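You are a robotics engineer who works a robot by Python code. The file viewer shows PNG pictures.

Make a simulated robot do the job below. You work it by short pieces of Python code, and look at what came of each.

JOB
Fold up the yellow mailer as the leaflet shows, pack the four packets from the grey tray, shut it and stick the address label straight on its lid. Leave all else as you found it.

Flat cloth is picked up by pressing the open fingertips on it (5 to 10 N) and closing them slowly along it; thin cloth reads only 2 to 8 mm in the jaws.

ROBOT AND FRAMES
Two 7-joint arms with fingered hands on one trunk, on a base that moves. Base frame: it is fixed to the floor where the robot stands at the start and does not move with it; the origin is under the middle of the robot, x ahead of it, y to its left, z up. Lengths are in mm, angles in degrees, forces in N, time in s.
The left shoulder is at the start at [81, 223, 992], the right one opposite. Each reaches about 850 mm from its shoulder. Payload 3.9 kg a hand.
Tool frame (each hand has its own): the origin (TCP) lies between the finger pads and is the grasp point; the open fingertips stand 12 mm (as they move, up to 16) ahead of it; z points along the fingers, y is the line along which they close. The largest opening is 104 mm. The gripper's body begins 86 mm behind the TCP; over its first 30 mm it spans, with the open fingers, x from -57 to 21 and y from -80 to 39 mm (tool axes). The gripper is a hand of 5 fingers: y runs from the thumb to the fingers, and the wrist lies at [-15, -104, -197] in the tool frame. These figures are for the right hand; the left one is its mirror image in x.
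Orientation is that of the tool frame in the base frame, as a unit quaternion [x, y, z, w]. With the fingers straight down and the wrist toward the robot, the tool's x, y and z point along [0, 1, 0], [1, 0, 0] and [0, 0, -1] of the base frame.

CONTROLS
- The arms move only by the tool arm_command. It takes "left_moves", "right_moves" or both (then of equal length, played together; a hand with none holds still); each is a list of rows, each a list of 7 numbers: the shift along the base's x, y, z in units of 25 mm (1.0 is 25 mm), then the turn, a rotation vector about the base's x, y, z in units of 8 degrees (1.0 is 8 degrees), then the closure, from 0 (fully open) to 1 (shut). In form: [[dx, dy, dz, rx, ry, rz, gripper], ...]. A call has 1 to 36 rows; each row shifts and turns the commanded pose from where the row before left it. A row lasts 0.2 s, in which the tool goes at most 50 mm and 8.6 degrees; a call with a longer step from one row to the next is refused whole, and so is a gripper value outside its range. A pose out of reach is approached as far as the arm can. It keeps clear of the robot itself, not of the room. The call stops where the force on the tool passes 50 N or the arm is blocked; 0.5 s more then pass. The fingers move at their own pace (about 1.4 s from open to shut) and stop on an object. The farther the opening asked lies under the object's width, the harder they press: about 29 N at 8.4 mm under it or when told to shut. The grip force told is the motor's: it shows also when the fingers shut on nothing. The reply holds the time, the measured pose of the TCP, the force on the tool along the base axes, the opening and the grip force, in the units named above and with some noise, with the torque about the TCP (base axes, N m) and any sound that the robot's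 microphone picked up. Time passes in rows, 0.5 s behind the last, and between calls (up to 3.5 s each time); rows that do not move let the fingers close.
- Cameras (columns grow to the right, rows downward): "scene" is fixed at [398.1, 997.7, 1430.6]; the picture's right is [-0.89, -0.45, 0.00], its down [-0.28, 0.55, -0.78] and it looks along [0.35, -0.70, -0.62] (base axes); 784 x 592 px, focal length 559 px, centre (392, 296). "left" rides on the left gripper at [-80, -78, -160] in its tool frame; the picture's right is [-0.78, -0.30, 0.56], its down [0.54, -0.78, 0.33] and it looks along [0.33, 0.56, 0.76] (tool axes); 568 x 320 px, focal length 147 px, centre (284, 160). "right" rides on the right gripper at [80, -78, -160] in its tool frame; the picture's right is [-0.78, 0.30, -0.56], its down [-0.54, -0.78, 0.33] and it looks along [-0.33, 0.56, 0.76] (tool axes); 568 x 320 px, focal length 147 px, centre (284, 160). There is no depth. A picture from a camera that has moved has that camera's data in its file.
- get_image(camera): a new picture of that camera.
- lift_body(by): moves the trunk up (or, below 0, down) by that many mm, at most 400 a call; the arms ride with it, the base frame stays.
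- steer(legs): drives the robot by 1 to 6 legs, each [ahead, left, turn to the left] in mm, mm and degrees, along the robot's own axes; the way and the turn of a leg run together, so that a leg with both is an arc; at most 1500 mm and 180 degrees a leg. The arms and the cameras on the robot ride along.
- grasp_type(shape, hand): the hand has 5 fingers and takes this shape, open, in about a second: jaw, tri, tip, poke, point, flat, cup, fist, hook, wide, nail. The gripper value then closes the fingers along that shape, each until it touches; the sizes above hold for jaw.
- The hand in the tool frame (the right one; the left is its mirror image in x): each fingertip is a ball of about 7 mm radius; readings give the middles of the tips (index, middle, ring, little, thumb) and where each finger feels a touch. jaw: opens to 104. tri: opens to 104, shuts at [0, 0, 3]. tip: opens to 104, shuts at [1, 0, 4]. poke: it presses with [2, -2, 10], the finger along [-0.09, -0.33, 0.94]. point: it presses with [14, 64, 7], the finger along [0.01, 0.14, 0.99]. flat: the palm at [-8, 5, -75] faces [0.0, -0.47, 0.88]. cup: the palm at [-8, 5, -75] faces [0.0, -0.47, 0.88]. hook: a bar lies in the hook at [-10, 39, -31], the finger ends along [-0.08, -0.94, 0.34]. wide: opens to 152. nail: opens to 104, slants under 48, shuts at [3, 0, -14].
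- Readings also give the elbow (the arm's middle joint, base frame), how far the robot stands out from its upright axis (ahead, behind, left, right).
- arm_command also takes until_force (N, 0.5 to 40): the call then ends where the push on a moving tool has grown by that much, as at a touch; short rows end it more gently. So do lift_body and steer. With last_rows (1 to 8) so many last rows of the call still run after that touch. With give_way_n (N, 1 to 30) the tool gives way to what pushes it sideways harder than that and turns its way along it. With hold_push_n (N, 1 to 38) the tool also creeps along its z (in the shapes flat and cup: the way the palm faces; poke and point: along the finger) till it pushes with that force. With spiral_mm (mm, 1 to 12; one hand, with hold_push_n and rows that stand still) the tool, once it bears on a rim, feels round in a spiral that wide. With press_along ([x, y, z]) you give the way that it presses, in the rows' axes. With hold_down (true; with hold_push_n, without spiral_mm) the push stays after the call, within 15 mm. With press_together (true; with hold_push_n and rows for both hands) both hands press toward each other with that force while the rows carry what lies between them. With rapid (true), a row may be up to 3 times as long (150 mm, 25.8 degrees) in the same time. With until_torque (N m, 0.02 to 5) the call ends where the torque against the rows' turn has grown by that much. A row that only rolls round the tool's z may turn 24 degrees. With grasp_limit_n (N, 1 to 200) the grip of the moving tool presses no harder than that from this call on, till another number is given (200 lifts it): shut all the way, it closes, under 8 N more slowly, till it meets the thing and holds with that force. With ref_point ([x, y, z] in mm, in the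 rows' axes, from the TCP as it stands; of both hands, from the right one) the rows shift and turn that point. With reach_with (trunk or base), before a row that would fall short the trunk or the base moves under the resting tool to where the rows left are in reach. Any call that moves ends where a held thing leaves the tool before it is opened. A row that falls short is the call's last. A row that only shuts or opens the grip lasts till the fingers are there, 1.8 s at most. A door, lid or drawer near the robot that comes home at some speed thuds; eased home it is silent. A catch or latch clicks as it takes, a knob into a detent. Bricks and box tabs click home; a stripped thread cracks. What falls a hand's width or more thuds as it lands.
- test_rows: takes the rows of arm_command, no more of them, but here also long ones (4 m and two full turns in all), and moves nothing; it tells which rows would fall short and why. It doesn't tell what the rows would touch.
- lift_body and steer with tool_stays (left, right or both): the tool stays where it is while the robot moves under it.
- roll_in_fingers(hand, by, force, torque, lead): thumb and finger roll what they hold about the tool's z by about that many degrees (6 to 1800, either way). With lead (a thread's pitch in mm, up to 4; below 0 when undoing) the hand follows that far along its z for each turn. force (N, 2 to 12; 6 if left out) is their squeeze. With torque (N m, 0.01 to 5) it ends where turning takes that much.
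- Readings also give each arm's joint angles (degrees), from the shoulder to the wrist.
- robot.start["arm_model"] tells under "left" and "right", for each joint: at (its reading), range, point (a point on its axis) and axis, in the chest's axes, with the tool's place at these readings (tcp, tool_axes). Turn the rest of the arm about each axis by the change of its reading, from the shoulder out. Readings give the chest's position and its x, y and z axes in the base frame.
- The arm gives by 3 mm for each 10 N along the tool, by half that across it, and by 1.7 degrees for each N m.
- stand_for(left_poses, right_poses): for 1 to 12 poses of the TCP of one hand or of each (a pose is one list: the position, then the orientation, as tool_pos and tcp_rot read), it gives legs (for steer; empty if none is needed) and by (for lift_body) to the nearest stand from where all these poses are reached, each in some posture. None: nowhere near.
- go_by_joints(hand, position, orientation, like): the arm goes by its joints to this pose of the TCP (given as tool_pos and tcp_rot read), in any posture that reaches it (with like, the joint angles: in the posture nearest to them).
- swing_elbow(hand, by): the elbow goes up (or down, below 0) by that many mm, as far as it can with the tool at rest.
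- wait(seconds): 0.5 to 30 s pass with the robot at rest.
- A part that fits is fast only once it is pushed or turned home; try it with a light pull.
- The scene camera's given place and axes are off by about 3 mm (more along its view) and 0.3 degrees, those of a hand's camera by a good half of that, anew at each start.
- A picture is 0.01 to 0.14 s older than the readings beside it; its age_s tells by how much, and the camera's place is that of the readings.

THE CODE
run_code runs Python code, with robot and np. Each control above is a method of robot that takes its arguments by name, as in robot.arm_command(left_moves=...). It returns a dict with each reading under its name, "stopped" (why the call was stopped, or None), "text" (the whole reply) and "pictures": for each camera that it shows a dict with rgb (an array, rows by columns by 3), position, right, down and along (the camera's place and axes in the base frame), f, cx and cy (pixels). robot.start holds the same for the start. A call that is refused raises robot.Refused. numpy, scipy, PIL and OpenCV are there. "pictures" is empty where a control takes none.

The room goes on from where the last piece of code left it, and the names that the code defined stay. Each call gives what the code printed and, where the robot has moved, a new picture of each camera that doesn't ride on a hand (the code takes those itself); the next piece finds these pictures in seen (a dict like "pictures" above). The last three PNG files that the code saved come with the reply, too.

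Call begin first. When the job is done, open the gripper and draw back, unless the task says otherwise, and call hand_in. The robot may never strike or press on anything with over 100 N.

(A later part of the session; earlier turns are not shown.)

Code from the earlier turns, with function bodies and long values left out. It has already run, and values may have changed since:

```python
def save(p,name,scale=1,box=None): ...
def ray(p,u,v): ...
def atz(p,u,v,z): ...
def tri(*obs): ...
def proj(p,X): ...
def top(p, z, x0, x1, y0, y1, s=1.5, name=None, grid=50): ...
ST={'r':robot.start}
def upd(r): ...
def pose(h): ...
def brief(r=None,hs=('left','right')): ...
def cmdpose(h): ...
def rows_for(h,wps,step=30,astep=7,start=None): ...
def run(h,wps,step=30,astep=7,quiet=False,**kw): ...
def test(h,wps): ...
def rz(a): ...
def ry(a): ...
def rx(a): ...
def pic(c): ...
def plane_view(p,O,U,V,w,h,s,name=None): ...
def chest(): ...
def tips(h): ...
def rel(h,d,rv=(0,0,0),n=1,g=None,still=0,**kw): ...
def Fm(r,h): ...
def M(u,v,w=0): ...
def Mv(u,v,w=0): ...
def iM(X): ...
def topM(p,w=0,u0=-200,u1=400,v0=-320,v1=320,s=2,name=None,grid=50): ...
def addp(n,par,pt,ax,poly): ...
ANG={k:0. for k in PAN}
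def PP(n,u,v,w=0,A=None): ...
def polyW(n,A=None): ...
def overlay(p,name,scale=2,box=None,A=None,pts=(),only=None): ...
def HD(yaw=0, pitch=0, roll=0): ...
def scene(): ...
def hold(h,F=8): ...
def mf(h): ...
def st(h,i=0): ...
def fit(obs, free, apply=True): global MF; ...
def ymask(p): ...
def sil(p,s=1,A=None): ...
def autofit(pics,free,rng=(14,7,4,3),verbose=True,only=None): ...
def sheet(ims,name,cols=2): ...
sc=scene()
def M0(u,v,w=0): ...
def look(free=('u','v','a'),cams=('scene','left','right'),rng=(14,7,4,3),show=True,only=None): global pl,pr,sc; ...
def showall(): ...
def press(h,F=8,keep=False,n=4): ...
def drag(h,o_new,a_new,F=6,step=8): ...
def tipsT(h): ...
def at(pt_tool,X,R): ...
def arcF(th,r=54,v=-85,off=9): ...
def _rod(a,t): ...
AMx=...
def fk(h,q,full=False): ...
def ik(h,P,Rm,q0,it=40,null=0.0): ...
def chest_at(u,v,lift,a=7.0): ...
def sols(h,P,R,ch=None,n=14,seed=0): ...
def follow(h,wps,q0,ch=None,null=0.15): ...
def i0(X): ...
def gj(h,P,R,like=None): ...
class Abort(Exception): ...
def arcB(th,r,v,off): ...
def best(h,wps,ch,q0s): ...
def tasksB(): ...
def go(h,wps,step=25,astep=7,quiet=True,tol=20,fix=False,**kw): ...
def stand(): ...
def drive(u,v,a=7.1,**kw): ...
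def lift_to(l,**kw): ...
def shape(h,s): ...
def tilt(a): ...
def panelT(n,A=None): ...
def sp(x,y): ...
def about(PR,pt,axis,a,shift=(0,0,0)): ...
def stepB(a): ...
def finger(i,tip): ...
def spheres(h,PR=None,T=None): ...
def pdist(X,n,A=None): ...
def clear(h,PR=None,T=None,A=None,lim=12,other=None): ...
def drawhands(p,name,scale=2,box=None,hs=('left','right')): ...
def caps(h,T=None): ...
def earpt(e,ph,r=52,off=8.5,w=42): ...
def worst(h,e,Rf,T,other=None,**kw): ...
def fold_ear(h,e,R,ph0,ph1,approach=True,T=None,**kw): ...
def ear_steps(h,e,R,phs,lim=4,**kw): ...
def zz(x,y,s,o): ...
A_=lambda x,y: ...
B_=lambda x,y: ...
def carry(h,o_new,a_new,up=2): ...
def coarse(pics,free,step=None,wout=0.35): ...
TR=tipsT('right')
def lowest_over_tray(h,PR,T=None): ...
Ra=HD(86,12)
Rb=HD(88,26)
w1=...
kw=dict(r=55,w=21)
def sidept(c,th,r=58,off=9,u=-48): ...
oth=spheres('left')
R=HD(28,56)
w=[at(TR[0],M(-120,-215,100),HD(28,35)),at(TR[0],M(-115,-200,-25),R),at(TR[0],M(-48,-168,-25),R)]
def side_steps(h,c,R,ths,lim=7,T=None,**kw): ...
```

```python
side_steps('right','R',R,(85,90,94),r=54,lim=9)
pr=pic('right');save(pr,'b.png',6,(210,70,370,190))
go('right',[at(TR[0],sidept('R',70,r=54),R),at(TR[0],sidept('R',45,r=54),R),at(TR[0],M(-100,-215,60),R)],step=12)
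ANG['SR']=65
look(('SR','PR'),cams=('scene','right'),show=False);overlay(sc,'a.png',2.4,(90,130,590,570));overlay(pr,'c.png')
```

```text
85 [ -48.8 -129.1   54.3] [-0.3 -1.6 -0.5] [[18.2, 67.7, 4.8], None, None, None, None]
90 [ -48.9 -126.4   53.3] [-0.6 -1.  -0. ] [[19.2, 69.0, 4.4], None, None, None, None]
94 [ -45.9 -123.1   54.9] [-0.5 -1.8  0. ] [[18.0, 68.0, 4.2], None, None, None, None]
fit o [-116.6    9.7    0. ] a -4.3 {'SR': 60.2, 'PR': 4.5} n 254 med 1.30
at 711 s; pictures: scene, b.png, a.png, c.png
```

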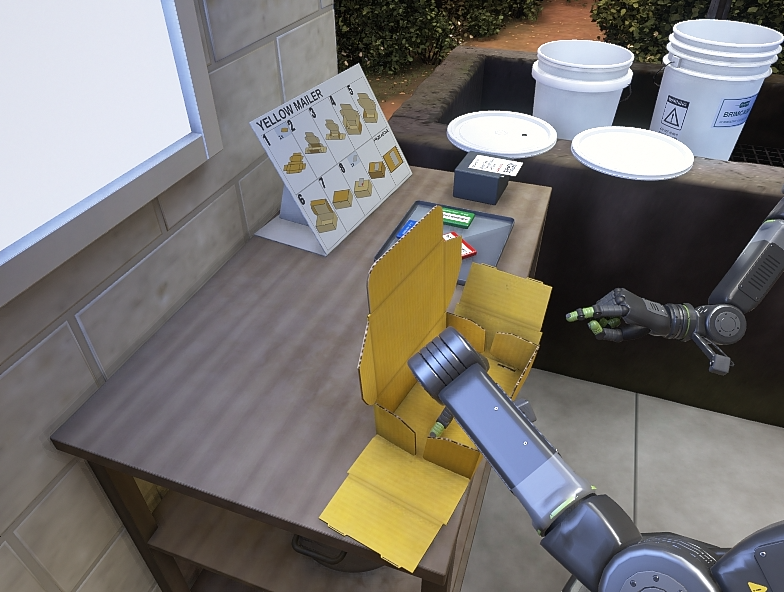

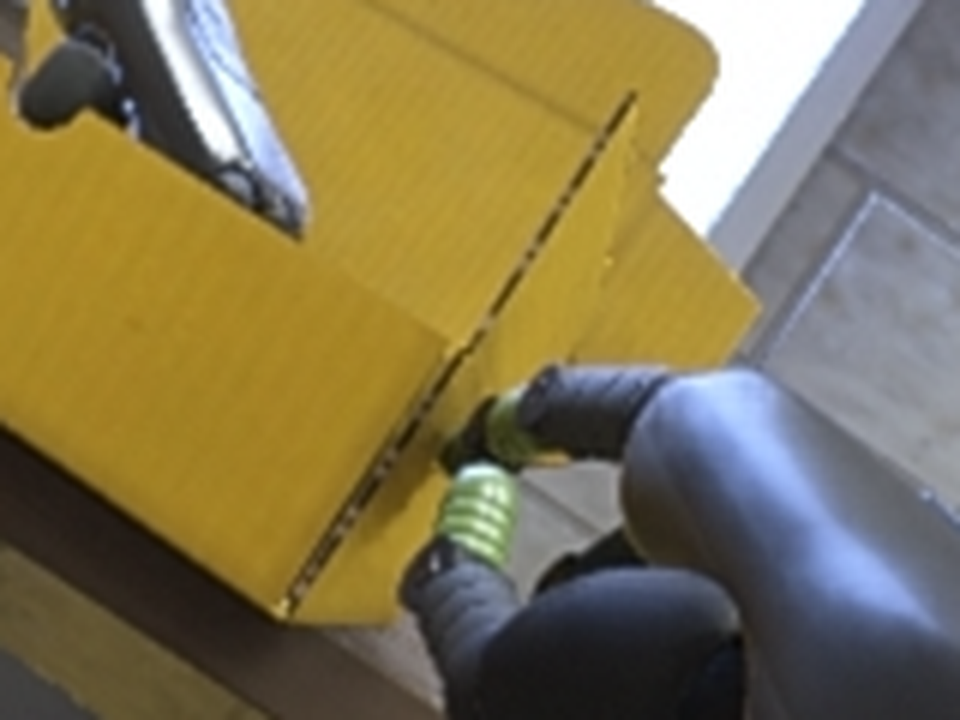

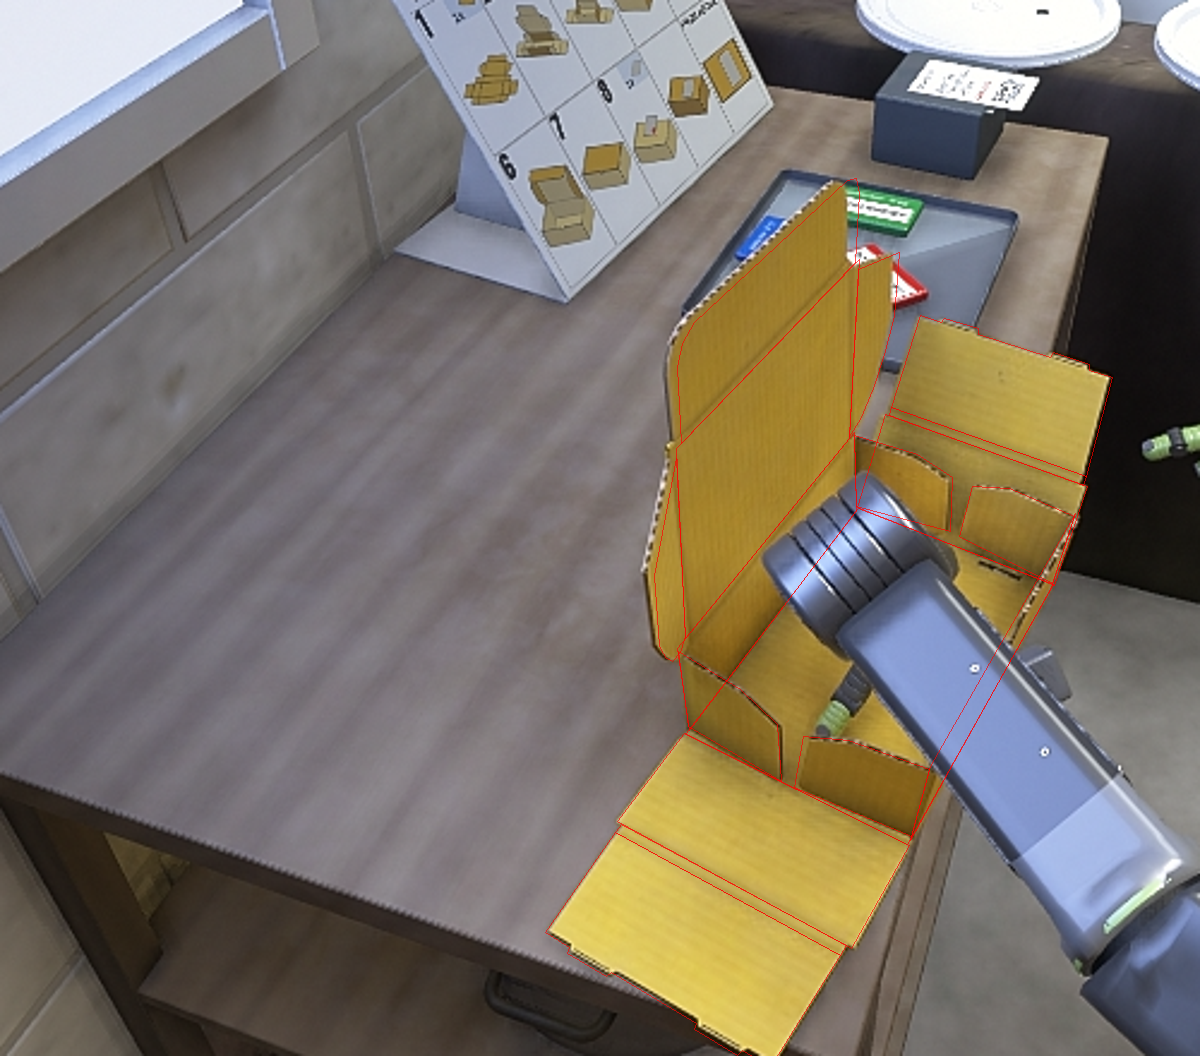

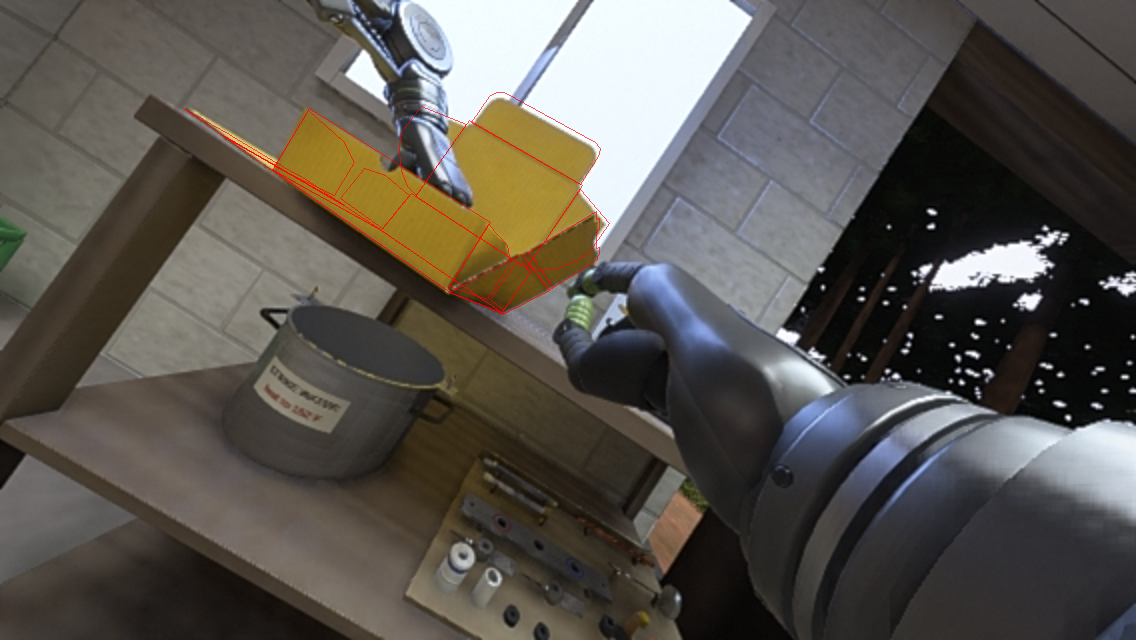

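```python
ANG.update(SR=62,PR=2,lid=2.5)
go('left',[(pose('left')[0]+[0,0,28],None)])
go('left',[(M(3,45,22),HD(-90,0,12),0.3)],fix=True);rel('left',[0,0,0],still=2)
press('left',16,keep=True,n=6);print(iM(tips('left')))
go('right',[(M(-90,-290,130),HD(50,35)),(M(-20,-290,130),HD(90,25))])
shape('right','jaw')
JAW={}
for g in(0,0.25,0.5,0.7,0.85,1.0):
    rel('right',[0,0,0],g=g);JAW[g]=np.mean([np.array(upd(robot.wait(seconds=0.5))['right_fingertips']) for _ in range(1)],0);print(g,ST['r']['right_gripper_width'],JAW[g].tolist())
rel('right',[0,0,0],g=0.45);brief(hs=['right'])
```

```text
left tip [2.9 2.3 8.2] tcp [ 1.9 45.4 12.8] F [-2.8  0.8 14.2] touch [[-2.9, 47.9, 12.0], None, None, None, [-3.2, -50.2, 11.0]] stop  {}
[[ 2.9  2.3  8.2]
 [ 0.  49.2 61.3]
 [15.1 52.7 73.5]
 [23.9 54.8 81.5]
 [ 4.  90.5  9.8]]
0 95.4 [[6.4, 58.9, 3.2], [-11.3, 58.7, 4.2], [-28.6, 59.1, 0.9], [-41.8, 54.3, -18.9], [-0.2, -60.5, 0.6]]
0.25 74.9 [[6.5, 45.7, 3.7], [-10.4, 46.1, 3.5], [-26.9, 47.1, 0.0], [-42.3, 43.7, -12.9], [-0.6, -46.8, 2.7]]
0.5 52.1 [[5.9, 33.0, 3.4], [-11.6, 32.6, 4.0], [-27.0, 33.7, -0.3], [-43.3, 36.0, -11.6], [0.7, -35.0, 3.0]]
0.7 31.1 [[5.7, 22.8, 3.8], [-11.9, 23.3, 3.9], [-27.7, 23.4, 1.0], [-42.8, 24.5, -12.9], [-0.4, -24.2, 2.9]]
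0.85 16.7 [[5.1, 14.0, 3.8], [-11.1, 15.6, 3.8], [-27.0, 15.2, 1.2], [-42.7, 17.9, -12.8], [0.3, -16.0, 3.0]]
1.0 0.1 [[7.4, 4.9, 5.1], [-9.5, 3.5, 3.5], [-27.2, 4.1, 0.7], [-42.2, 5.5, -11.8], [0.1, 0.3, 1.8]]
right pos [527.5, 155.3, 891.5] q [0.038, 0.976, 0.215, 0.009] F [-0.5, 1.2, -1.1] w 55.6 j [-56.8, 124.0, 16.0, 88.9, 18.4, 55.0, 52.6]
t 734.2 stopped None base [59.2, 388.1, 6.8] {'left_touch': [[-3.1, 42.6, 11.8], None, None, None, [-2.6, -45.0, 12.0]]}
at 734 s; pictures: scene
```

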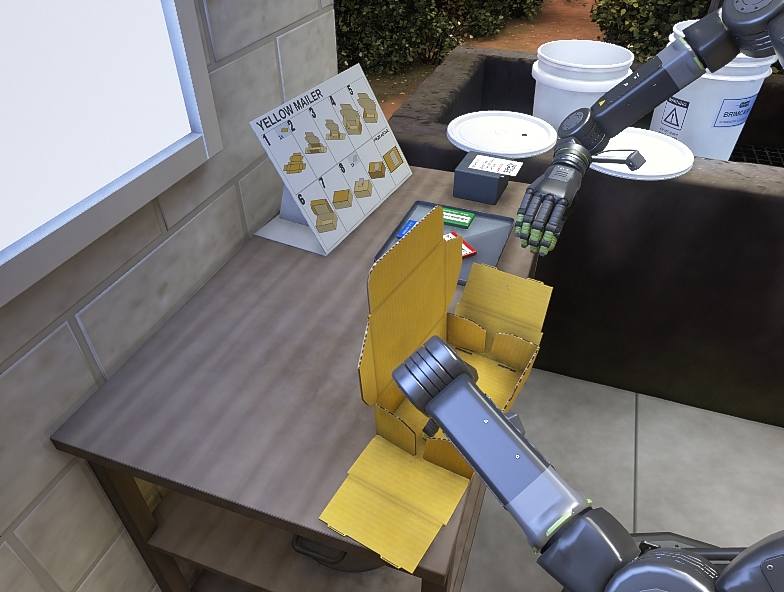

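```python
def jawT(h,g):
    gs=sorted(k for k in JAW if k<1);A_=np.array([JAW[k] for k in gs])
    T=np.array([[np.interp(g,gs,A_[:,i,j]) for j in range(3)] for i in range(5)])
    return T*([1,1,1] if h=='right' else [-1,1,1])
def jawpose(c,F,Tm,u=-12):
    s=1 if c=='L' else -1;F=np.array(F,float);Tm=np.array(Tm,float);d=F-Tm;D=np.linalg.norm(d);pit=np.degrees(np.arctan2(d[1],d[0]))
    R=HD(-90*s,pit);mid=(F+Tm)/2;P=M(u,s*(117.5-mid[0]),mid[1])-R.apply([0,0,3.4])
    return (P,R,float(np.clip((119-D)/104,0,1)))
def rollF(psi,r=52):
    t=np.radians(psi);return np.array([4+r*np.sin(t)-9*np.cos(t),72+r*np.cos(t)+9*np.sin(t)])
def e2(a): return np.array([np.cos(np.radians(a)),np.sin(np.radians(a))])
def rollpath(c,psi):
    F=rollF(psi)
    if psi<=75: Tm=F-72*e2(np.interp(psi,[0,75],[25,28]))
    else: Tm=np.array([-11.5,np.interp(psi,[75,90,120,150,180],[60,55,48,32,24])])
    return jawpose(c,F,Tm)
c='R';h='right';oth=spheres('left')
w0=[jawpose(c,(-100,112),np.array((-100,112))-72*e2(30)),jawpose(c,(-60,115),np.array((-60,115))-72*e2(30)),jawpose(c,(-30,122),np.array((-30,122))-72*e2(27))]
print(clear(h,w0[0][:2],jawT(h,.45)))
for psi in(0,30,60,75,90,120,150,170):
    w=rollpath(c,psi);print(psi,iM(w[0]),round(w[2],2),clear(h,w[:2],jawT(h,w[2]),A=dict(SR=90,PR=min(psi*.6,90),IR=psi-min(psi*.6,90)),lim=7,other=oth))
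W=w0+[rollpath(c,p) for p in(0,30,60,90,120,150,175)]
print(test(h,W)[:200]);print(follow(h,W,ST['r']['right_joint angles']))
for x in sols(h,*W[0][:2]): print(round(x[0]),x[1],x[2],follow(h,W,x[1])[:2])
```

```text
{}
0 [ -12.  -156.6  111.9] 0.45 {'IR:f1': -9, 'IR:t1': -8, 'IR:f2': -6, 'IR:t2': -5, 'IR:t0': -4, 'IR:f0': -4, 'IR:t3': 1, 'hands:t0/f0': 124}
30 [ -12.  -129.1  108.7] 0.45 {'IR:t0': -5, 'IR:t1': -5, 'IR:t2': -2, 'IR:f1': 2, 'IR:f0': 6, 'IR:f2': 7, 'IR:t3': 7, 'hands:t1/palm': 98}
60 [ -12.  -106.5   92.2] 0.45 {'IR:t1': -6, 'IR:t0': -5, 'IR:t2': -2, 'hands:t0/f0': 71}
75 [-12.  -99.   80.3] 0.45 {'IR:t1': -5, 'IR:t0': -5, 'IR:t2': -1, 'eFR:t4': 1, 'SR:t4': 3, 'hands:t0/f0': 60}
90 [-12.  -96.5  71.2] 0.45 {'IR:t1': -5, 'IR:t0': -5, 'IR:t2': -1, 'eFR:t4': 1, 'SR:t4': 2, 'hands:t1/f0': 51}
120 [-12.  -96.8  54.3] 0.52 {'IR:t1': -4, 'IR:t0': -4, 'IR:t2': 0, 'eFR:t4': 1, 'SR:t4': 2, 'hands:f1/f0': 38}
150 [ -12.  -104.3   35.1] 0.67 {'IR:t1': -3, 'IR:t0': -3, 'IR:t2': -1, 'eFR:t4': 1, 'SR:t4': 2, 'IR:t3': 7, 'hands:f1/f0': 42}
170 [ -12.  -111.9   27.9] 0.82 {'IR:t0': -4, 'IR:t1': -3, 'IR:t2': -2, 'eFR:t4': 1, 'SR:t4': 2, 'IR:t3': 4, 'hands:f1/f0': 47}
right hand would fall short: row 6, 7, 8, 9, 10 (row 6: joint 1, 2 at its end (1 is at the shoulder); short by 23.0 mm and 1.0 degrees; another posture of the arm reaches the last pose; with reach_wit
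(0.0, 75.2, array([-66. , 147. ,  33.2, 102.1, -41.6,  14.1, 124. ]))
58 [ 53.5  64.9 -68.3  84.4 -32.4  57.1  85.8] [ 268.  -102.7 1063.9] (26.9, 0.0)
48 [ 32.3  56.4 -33.9  84.5 -52.9  66.9  97.7] [248.6 -82.7 999.2] (26.5, 0.0)
33 [ 23.7  41.6  -8.4  84.4 107.2 -82.1 -74.2] [240.5 -31.9 933.4] (33.8, 0.0)
32 [ 23.5  40.9  -7.6  84.5 -73.6  82.8 106. ] [240.4 -29.2 931. ] (27.2, 0.0)
5 [  98.6   -2.4  133.6   84.4  -77.2 -110.4 -159.3] [ 434.3  206.9 1177.3] (0.0, 40.2)
0 [-66.  137.5   9.6  84.5  43.1  61.4  35.2] [ 367.8  -20.6 1227.1] (0.0, 75.2)
0 [ 104.7   57.  -144.6   84.4 -164.   -53.1 -127.4] [ 327.2  -75.3 1180.1] (0.0, 111.1)
at 734 s; pictures: scene
```

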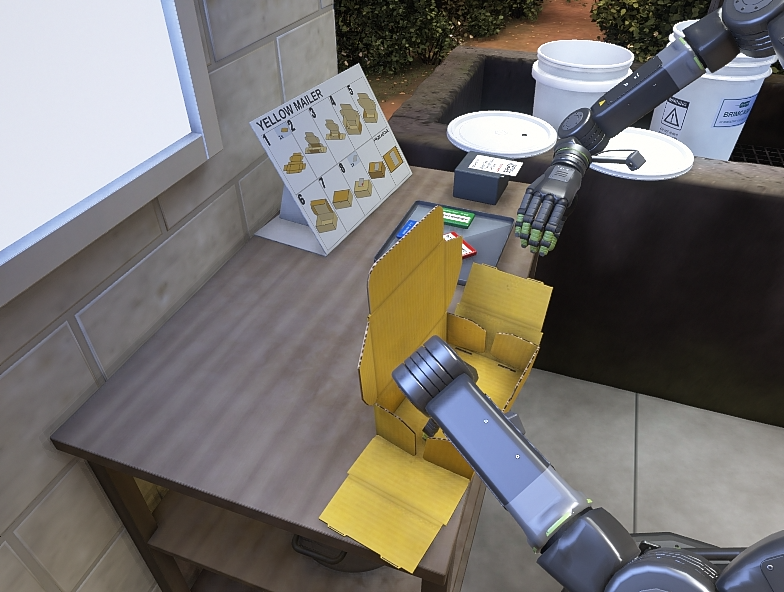

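```python
print(ST['r']['right_elbow'])
r=upd(robot.swing_elbow(hand='right',by=-170));brief(hs=['right']);print(r['right_elbow'])
print(test(h,W)[:200]);print(follow(h,W,ST['r']['right_joint angles']));st('left')
```

```text
[314.0, -73.8, 1236.6]
right pos [527.7, 155.8, 891.1] q [0.038, 0.976, 0.215, 0.009] F [0.2, -0.3, -1.0] w 55.8 j [-63.9, 115.6, 32.4, 89.1, 1.9, 53.2, 64.8]
t 735.4 stopped None base [59.2, 388.2, 6.8] {'left_touch': [[-3.3, 42.6, 11.3], None, None, None, [-3.3, -48.1, 10.8]]}
[291.1, -98.0, 1200.3]
right hand would fall short: row 6, 7, 8, 9, 10 (row 6: joint 1, 2 at its end (1 is at the shoulder); short by 22.0 mm and 1.0 degrees; another posture of the arm reaches the last pose; with reach_wit
(0.0, 72.0, array([-66. , 147. ,  33.3, 101.9, -41.6,  14.5, 124. ]))
left tip [ 3.9  6.9 10. ] tcp [ 3.3 46.3 13.7] F [-0.7  0.1 16.3] touch [[-3.3, 42.6, 11.3], None, None, None, [-3.3, -48.1, 10.8]] stop  {}
at 735 s; pictures: scene
```

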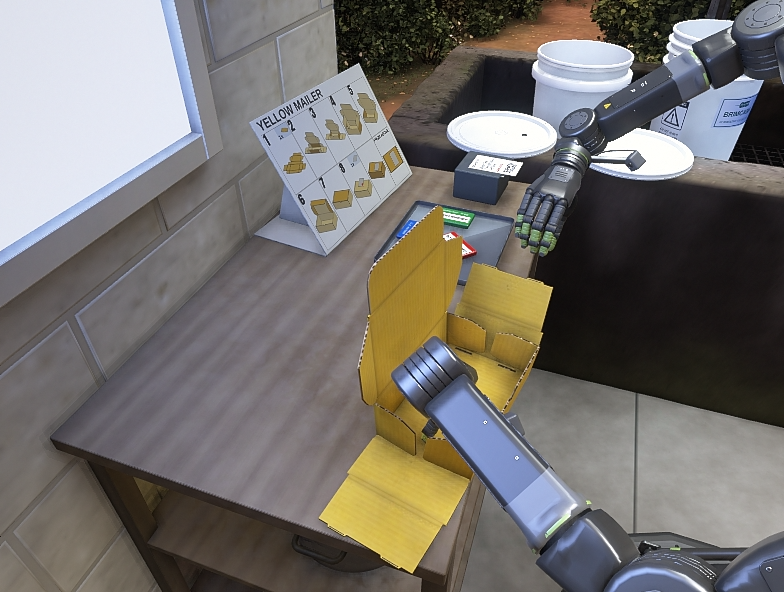

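```python
Pg,Rg=M(-90,-400,230),HD(80,15)
go('right',[(Pg,Rg)])
c_,C_=chest()
s=sols('right',Pg,Rg,n=20)
for x in s:
    qs=np.linspace(ST['r']['right_joint angles'],x[1],15);Ps=np.array([iM(c_+C_@fk('right',q)[0]) for q in qs])
    print(round(x[0]),x[1],x[2],follow('right',W,x[1])[:2],Ps.min(0),Ps.max(0))
```

```text
38 [ 115.    97.6 -109.1  104.9  -44.9   70.1  111.5] [ 128.4 -157.  1137.5] (27.5, 0.0) [-108.5 -427.8  224.9] [ -90.  -399.6  232.8]
37 [-22.7  76.5  37.2 104.9 -53.8  77.8 118.3] [ 134.4 -150.2 1087.4] (0.0, 70.2) [ -94.6 -400.   227.8] [ -89.4 -346.7  231.8]
36 [ 12.8 111.2 -29.  104.9 -15.2  57.   86.5] [ 144.8 -136.9 1263.7] (26.4, 0.0) [ -92.7 -400.   228.6] [ -90.  -399.6  230. ]
29 [ -6.8  69.3  29.2 104.9 119.  -85.5 -56.7] [ 145.9 -137.2 1044.7] (39.5, 0.0) [ -92.7 -460.6  217.1] [ 124.9 -361.4  333.5]
23 [ 73.1  97.6 -72.1 104.9 140.9 -66.2 -73.2] [ 128.  -157.1 1166.8] (19.0, 0.1) [ -92.7 -544.3  202.3] [  82.7 -391.5  319.1]
17 [ 42.8 100.4 -46.8 104.8 147.2 -62.8 -78.4] [ 130.3 -154.5 1195.9] (33.8, 0.1) [ -92.7 -528.6  201.7] [  87.5 -387.5  314.8]
15 [ 143.    18.3  132.5  104.8 -120.1  -84.3 -156.2] [ 328.9   78.5 1380. ] (0.0, 40.3) [-634.8 -825.7  120.9] [  45.2 -367.2  897.6]
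9 [ -14.3  137.8  -32.4  104.9 -151.6  -60.9 -131.4] [ 221.9  -46.3 1373.2] (0.0, 118.7) [ -92.7 -553.1  193.6] [  86.4 -397.1  300.8]
at 738 s; pictures: scene
```

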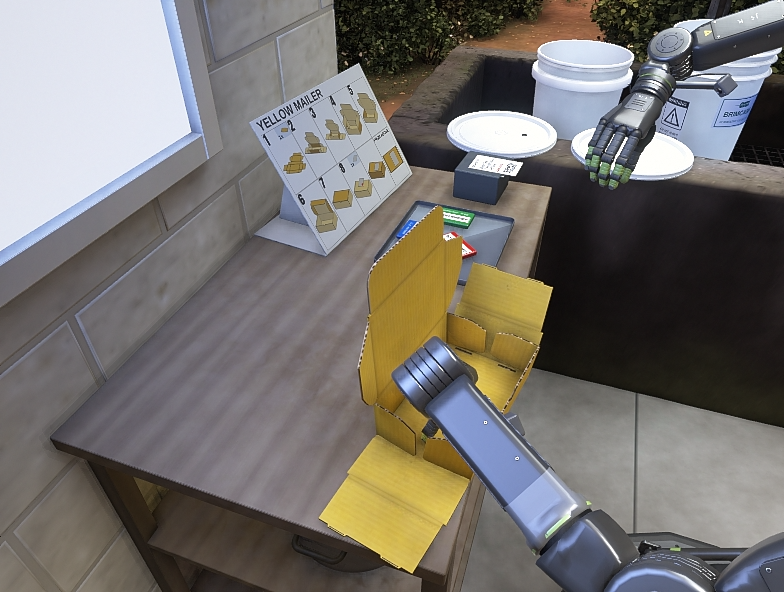

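```python
import inspect
print([(np.round(iM(w[0])),np.round(w[2],2) if len(w)>2 else None) for w in w0]); print(len(W))
gj('right',Pg,Rg,like=[12.8,111,-29,105,-15,57,86])
print(ST['r']['right_joint angles'])
print(test('right',W))
```

```text
[(array([ -12., -250.,   97.]), np.float64(0.45)), (array([ -12., -210.,  100.]), np.float64(0.45)), (array([ -12., -181.,  109.]), np.float64(0.45))]
10
right pos [448.8, 50.3, 992.3] q [0.122, 0.984, 0.131, 0.016] F [0.1, -0.4, -0.3] w 55.8 j [12.2, 111.9, -29.3, 104.9, -13.7, 56.8, 85.0]
t 738.7 stopped None base [59.2, 388.1, 6.8] {'left_touch': [[-3.8, 42.8, 11.1], None, None, None, [-2.5, -48.0, 11.5]]}
elbow [147.5, -133.8, 1269.1]
[12.2, 111.9, -29.3, 104.9, -13.7, 56.8, 85.0]
every row is in reach
right fingertips at the last pose, as now bent (base frame): [[544.0, 365.0, 779.0], [561.0, 362.0, 779.0], [578.0, 364.0, 783.0], [592.0, 366.0, 794.0], [545.0, 293.0, 791.0]]
at 739 s; pictures: scene
```

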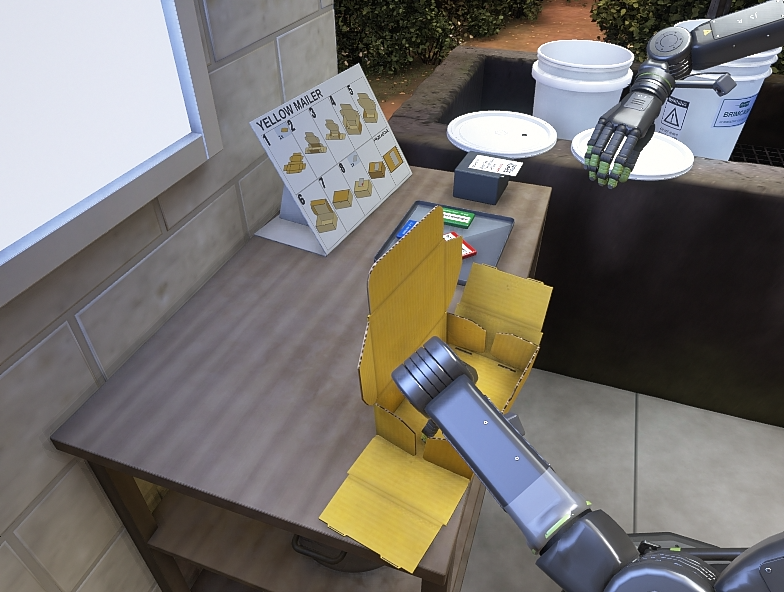

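```python
for w in w0: print(clear('right',w[:2],jawT('right',w[2]),other=spheres('left')))
go('right',[w0[0]],step=25)
look(('SR',),cams=('scene','right'))
st('right');st('left')
```

```text
{'hands:t1/f0': 209}
{'IR:t0': -8, 'IR:t2': -8, 'IR:t3': -8, 'IR:t1': -8, 'IR:f0': -3, 'IR:f1': 1, 'IR:f2': 1, 'IR:f3': 5, 'hands:t1/f0': 171}
{'hands:t1/f0': 146}
fit o [-116.6    9.7    0. ] a -4.3 {'SR': 61.2} n 342 med 1.23
right tip [ -18.7 -219.4  111.8] tcp [ -12.6 -253.    97.3] F [1.  0.2 0.3] touch None stop  {}
left tip [4.1 6.6 9.9] tcp [ 3.5 46.  13.6] F [-1.  1. 17.] touch [[-3.4, 42.3, 11.5], None, None, None, [-2.0, -48.3, 11.5]] stop  {}
at 742 s; pictures: scene, a.png, b.png, c.png
```

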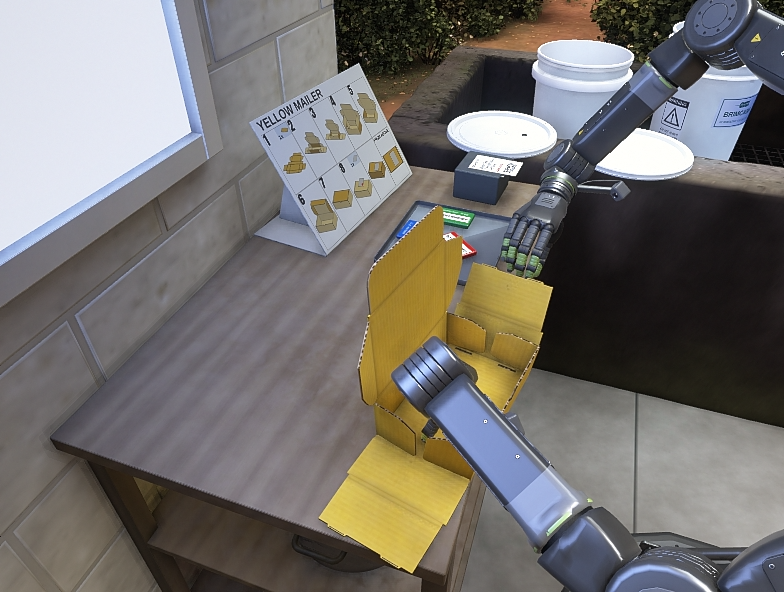

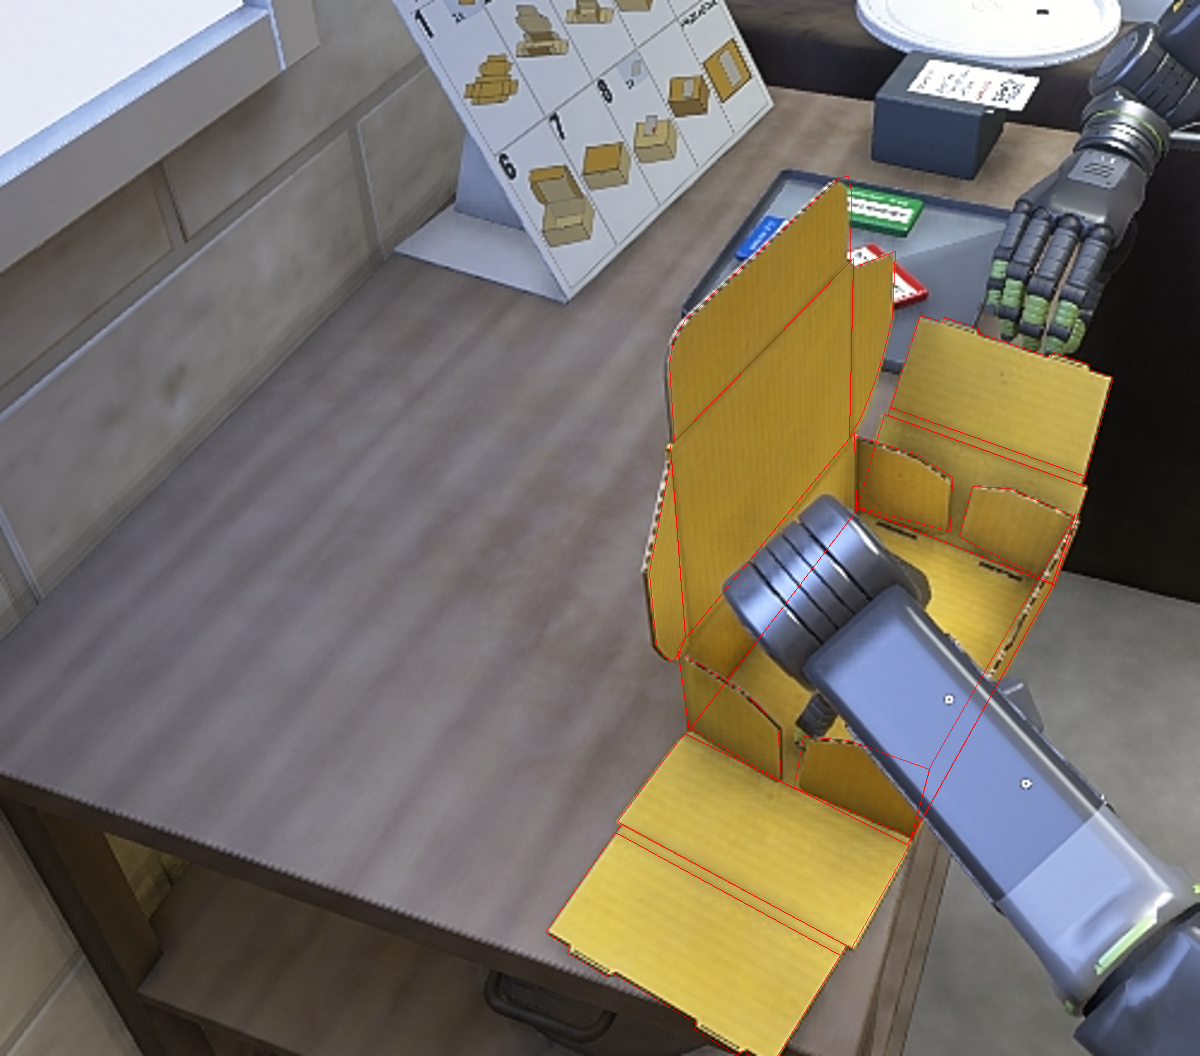

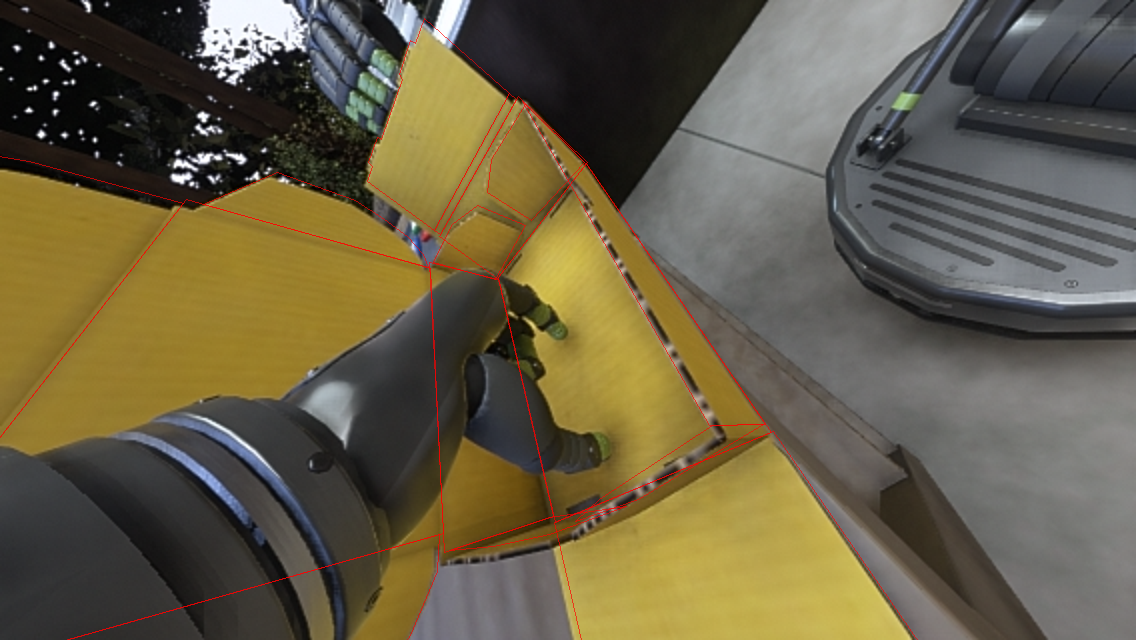

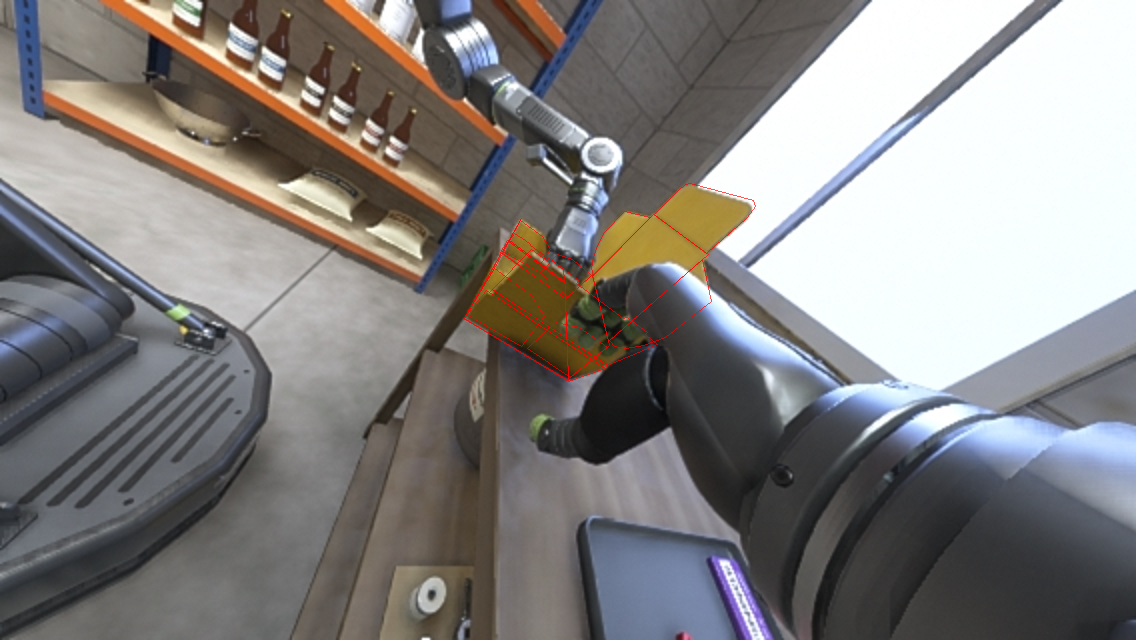

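```python
def show(h):
    T=iM(tips(h));print('idx',T[0].round(),'ring',T[2].round(),'th',T[4].round(),'F',mf(h),'touch',[i for i,t in enumerate(ST['r'].get(h+'_touch') or []) if t],[ (k,v) for k,v in ST['r'].items() if 'sound' in k or 'hear' in k], 'SOUND' if 'click' in ST['r']['text'] else '')
def steps(h,wps,lim=9,step=6,astep=4,wait=True):
    for w in wps:
        r=go(h,[w],step=step,astep=astep)
        if 'click' in r['text'] or 'sound' in r['text'].lower(): print('TEXT',[l for l in r['text'].split('\n') if 'click' in l or 'sound' in l.lower()])
        if wait: upd(robot.wait(seconds=0.5))
        show(h)
        if np.linalg.norm(mf(h))>lim: raise Abort('force')
steps('right',[w0[1],w0[2],rollpath('R',0),rollpath('R',15),rollpath('R',30)])
ANG['SR']=90;ANG['PR']=15;ANG['IR']=15
look(('SR','PR','IR'),cams=('scene','left','right'),only=['SR','IR'])
```

```text
idx [ -17. -173.  114.] ring [  17. -174.  117.] th [ -10. -236.   79.] F [ 0.3 -0.3  0.2] touch [] [] 
idx [ -18. -149.  122.] ring [  17. -149.  126.] th [ -11. -213.   90.] F [-0.1 -0.5  0.2] touch [1] [] 
idx [ -20. -123.  122.] ring [  15. -124.  125.] th [ -12. -189.   92.] F [ 0.3 -0.3 -0.4] touch [1] [] 
idx [ -20. -108.  125.] ring [  14. -108.  128.] th [ -13. -173.   94.] F [ 0.1 -1.1 -0.5] touch [1] [] 
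idx [-17. -97. 122.] ring [ 17. -97. 126.] th [ -10. -162.   92.] F [-0.5 -2.   0.6] touch [0] [] 
fit o [-116.6    9.7    0. ] a -4.3 {'SR': 94.7, 'PR': 11.2, 'IR': 10.8} n 61 med 1.01
at 752 s; pictures: scene, a.png, b.png, c.png
```

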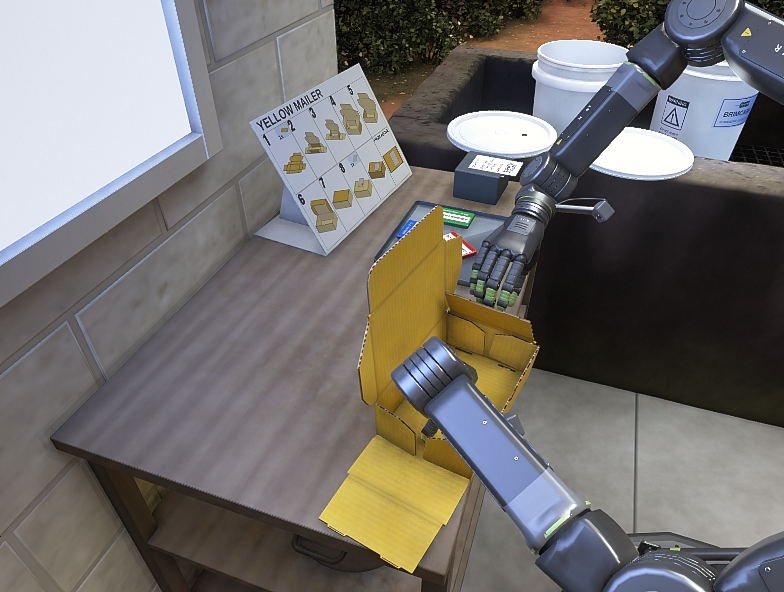

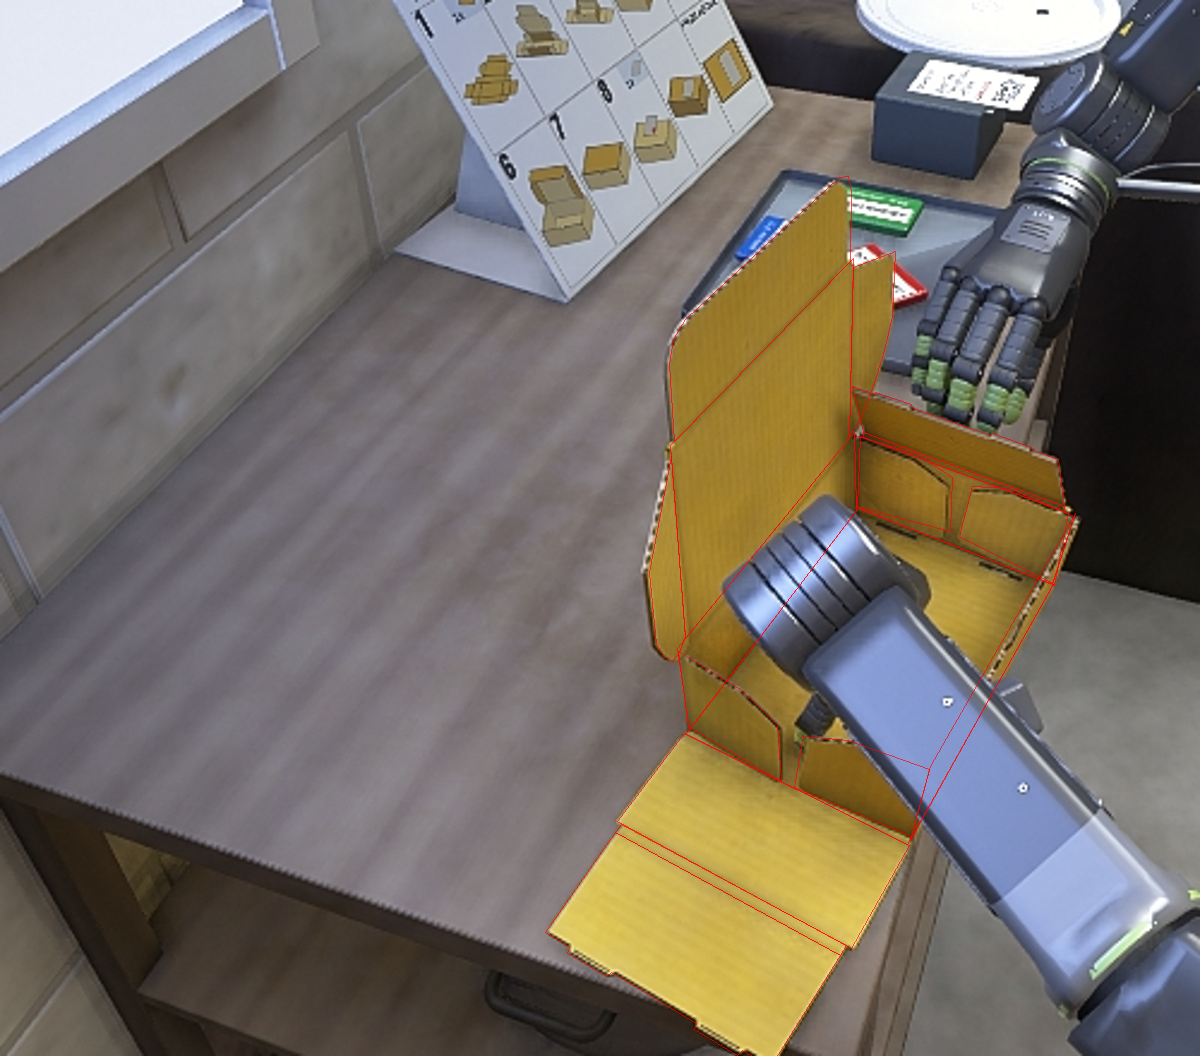

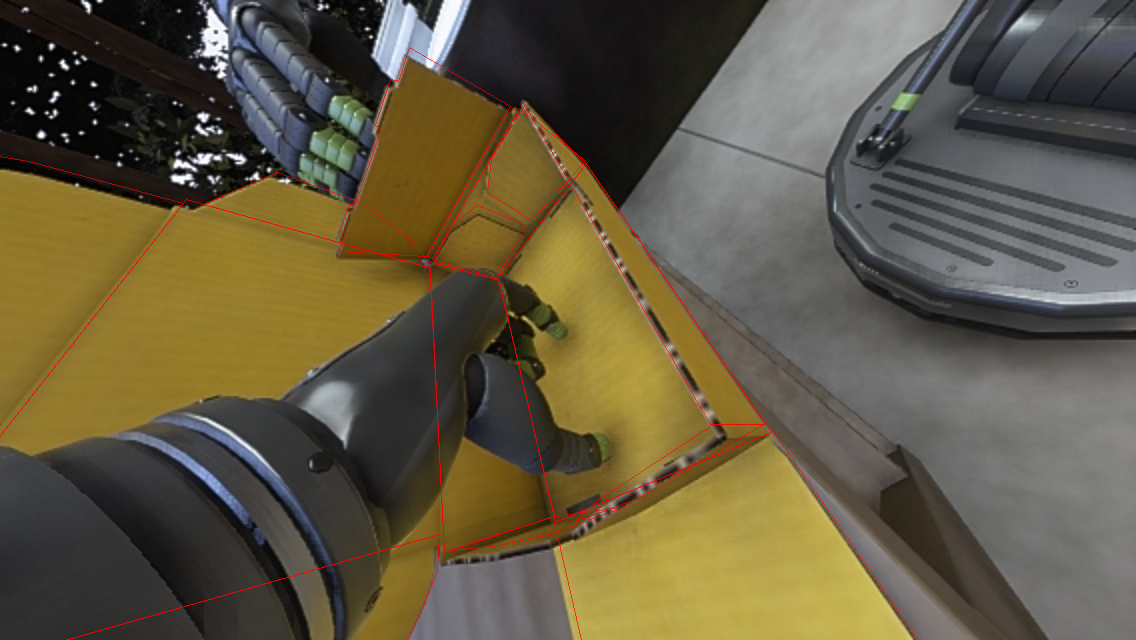

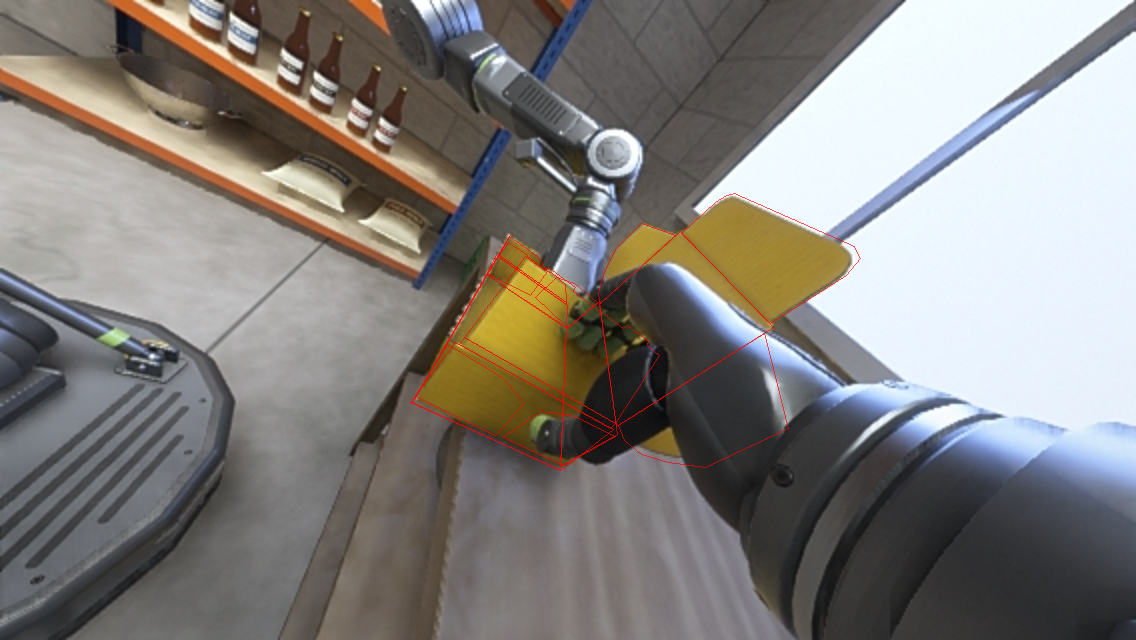

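```python
steps('right',[rollpath('R',p) for p in (45,60,75,90,105)])
ANG['SR']=92;ANG['PR']=52;ANG['IR']=52
look(None)
```

```text
Traceback (most recent call last):
  File "code84", line 1, in <module>
    steps('right',[rollpath('R',p) for p in (45,60,75,90,105)])
    ~~~~~^^^^^^^^^^^^^^^^^^^^^^^^^^^^^^^^^^^^^^^^^^^^^^^^^^^^^^
  File "code83", line 5, in steps
    r=go(h,[w],step=step,astep=astep)
  File "code42", line 4, in go
    if not t.startswith('every row'): raise Abort(t)
                                      ^^^^^^^^^^^^^^
Abort: right hand would fall short: row 1 (row 1: joint 1, 2 at its end (1 is at the shoulder); short by 7.0 mm and 0.0 degrees; another posture of the arm reaches the last pose; with reach_with the robot looks for a place from which the rows are in reach)
right fingertips at the last pose, as now bent (base frame): [[545.0, 363.0, 875.0], [562.0, 363.0, 875.0], [579.0, 360.0, 880.0], [593.0, 355.0, 891.0], [547.0, 299.0, 844.0]]
at 752 s; pictures: scene
```

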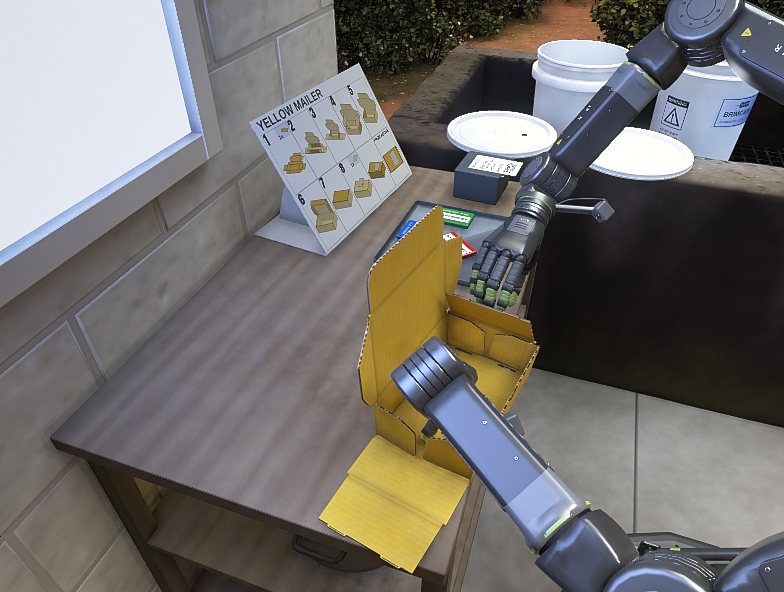

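```python
print(ST['r']['right_joint angles'],ST['r']['right_elbow'],AMx['right']['lo'],AMx['right']['hi'])
P,R=pose('right')
Wr=[rollpath('R',p) for p in (45,60,75,90,105,120,135,150,165,180)]
for mg,q,el in sols('right',P,R,n=30): print(round(mg,1),q.round(),el.round(),follow('right',Wr,q)[:2])
print(test('right',Wr))
print(ST['r']['text'])
```

```text
[-66.2, 143.3, 24.4, 92.9, 42.3, 40.5, 41.7] [388.9, 17.6, 1233.6] [ -66.  -23. -147.    2. -164. -115. -172.] [170. 147. 147. 144. 164. 115. 172.]
51.7 [ 44.  48. -46.  92. -68.  56. 117.] [299. -41. 990.] (26.3, 0.0)
42.0 [ 53.  52. -61.  92. 122. -49. -67.] [ 310.  -55. 1025.] (46.6, 0.0)
35.1 [  89.   53. -112.   92.  -16.   34.   85.] [ 347.  -55. 1133.] (26.6, 0.0)
35.1 [ 30.  28. -13.  92. -92.  80. 122.] [277.  41. 904.] (27.8, 0.0)
30.0 [ 29.  23.  -8.  92.  84. -85. -59.] [274.  64. 892.] (36.1, 0.0)
4.0 [ 108.   44. -143.   92. -156.  -36. -125.] [ 375.  -17. 1203.] (0.0, 114.2)
3.6 [108. -16. 143.  92. 107.  96.  26.] [ 409.  287. 1224.] (0.0, 40.2)
0.0 [-66. 144.  23.  92.  44.  41.  41.] [ 389.   18. 1236.] (0.0, 72.2)
right hand would fall short: row 1, 2, 3, 6, 7, 8, 10 (row 1: joint 1, 2 at its end (1 is at the shoulder); short by 7.0 mm and 0.0 degrees; another posture of the arm reaches the last pose; with reach_with the robot looks for a place from which the rows are in reach)
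right fingertips at the last pose, as now bent (base frame): [[545.0, 364.0, 777.0], [562.0, 364.0, 776.0], [579.0, 364.0, 780.0], [594.0, 366.0, 792.0], [547.0, 294.0, 789.0]]
time: 751.9
left_tool_pos: [575.0, 488.0, 775.5]
left_tcp_rot: [0.993, -0.036, 0.112, 0.004]
left_contact_force: [-1.5, 0.8, 15.2]
left_mean force: [-0.73, 1.07, 15.17]
left_still pressing with: 16
left_torque: [0.1, 0.04, 0.02]
left_gripper_width: 69.3
left_gripper_force: 1.1
left_shape: tip
left_fingertips: [[-0.3, 39.4, 3.8], [8.9, -3.2, -47.7], [26.1, -7.1, -56.4], [36.4, -7.8, -63.2], [1.1, -42.7, 3.4]]
left_touch: [[-2.5, 44.2, 10.5], -, -, -, [-2.2, -48.8, 10.7]]
left_joint angles: [48.9, 17.8, -47.2, 73.4, 72.5, -71.8, -72.4]
left_elbow: [285.5, 730.3, 946.3]
right_tool_pos: [547.3, 312.5, 872.2]
right_tcp_rot: [0.038, 0.974, 0.224, 0.009]
right_contact_force: [0.4, -1.6, 0.0]
right_mean force: [-0.65, -1.95, 0.58]
right_torque: [0.01, 0.01, 0.03]
right_gripper_width: 56.0
right_gripper_force: 0.0
right_shape: jaw
right_fingertips: [[5.8, 35.3, 4.4], [-10.6, 36.8, 4.3], [-28.3, 37.4, 0.9], [-42.0, 38.0, -12.5], [-0.9, -35.7, 3.2]]
right_touch: [[9.5, 37.6, 11.9], -, -, -, -]
right_joint angles: [-66.2, 143.3, 24.4, 92.9, 42.3, 40.5, 41.7]
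right_elbow: [388.9, 17.6, 1233.6]
trunk travel left (down, up): [-274.0, 118.0]
robot x, y, heading: [59.2, 388.1, 6.8]
stands out: [569.0, 383.0, 388.0, 491.0]
chest position: [45.8, 388.2, 1157.7]
chest axes: [[0.9915, 0.1189, -0.052], [-0.119, 0.9929, 0.001], [0.0517, 0.0052, 0.9986]]
at 752 s; pictures: scene
```

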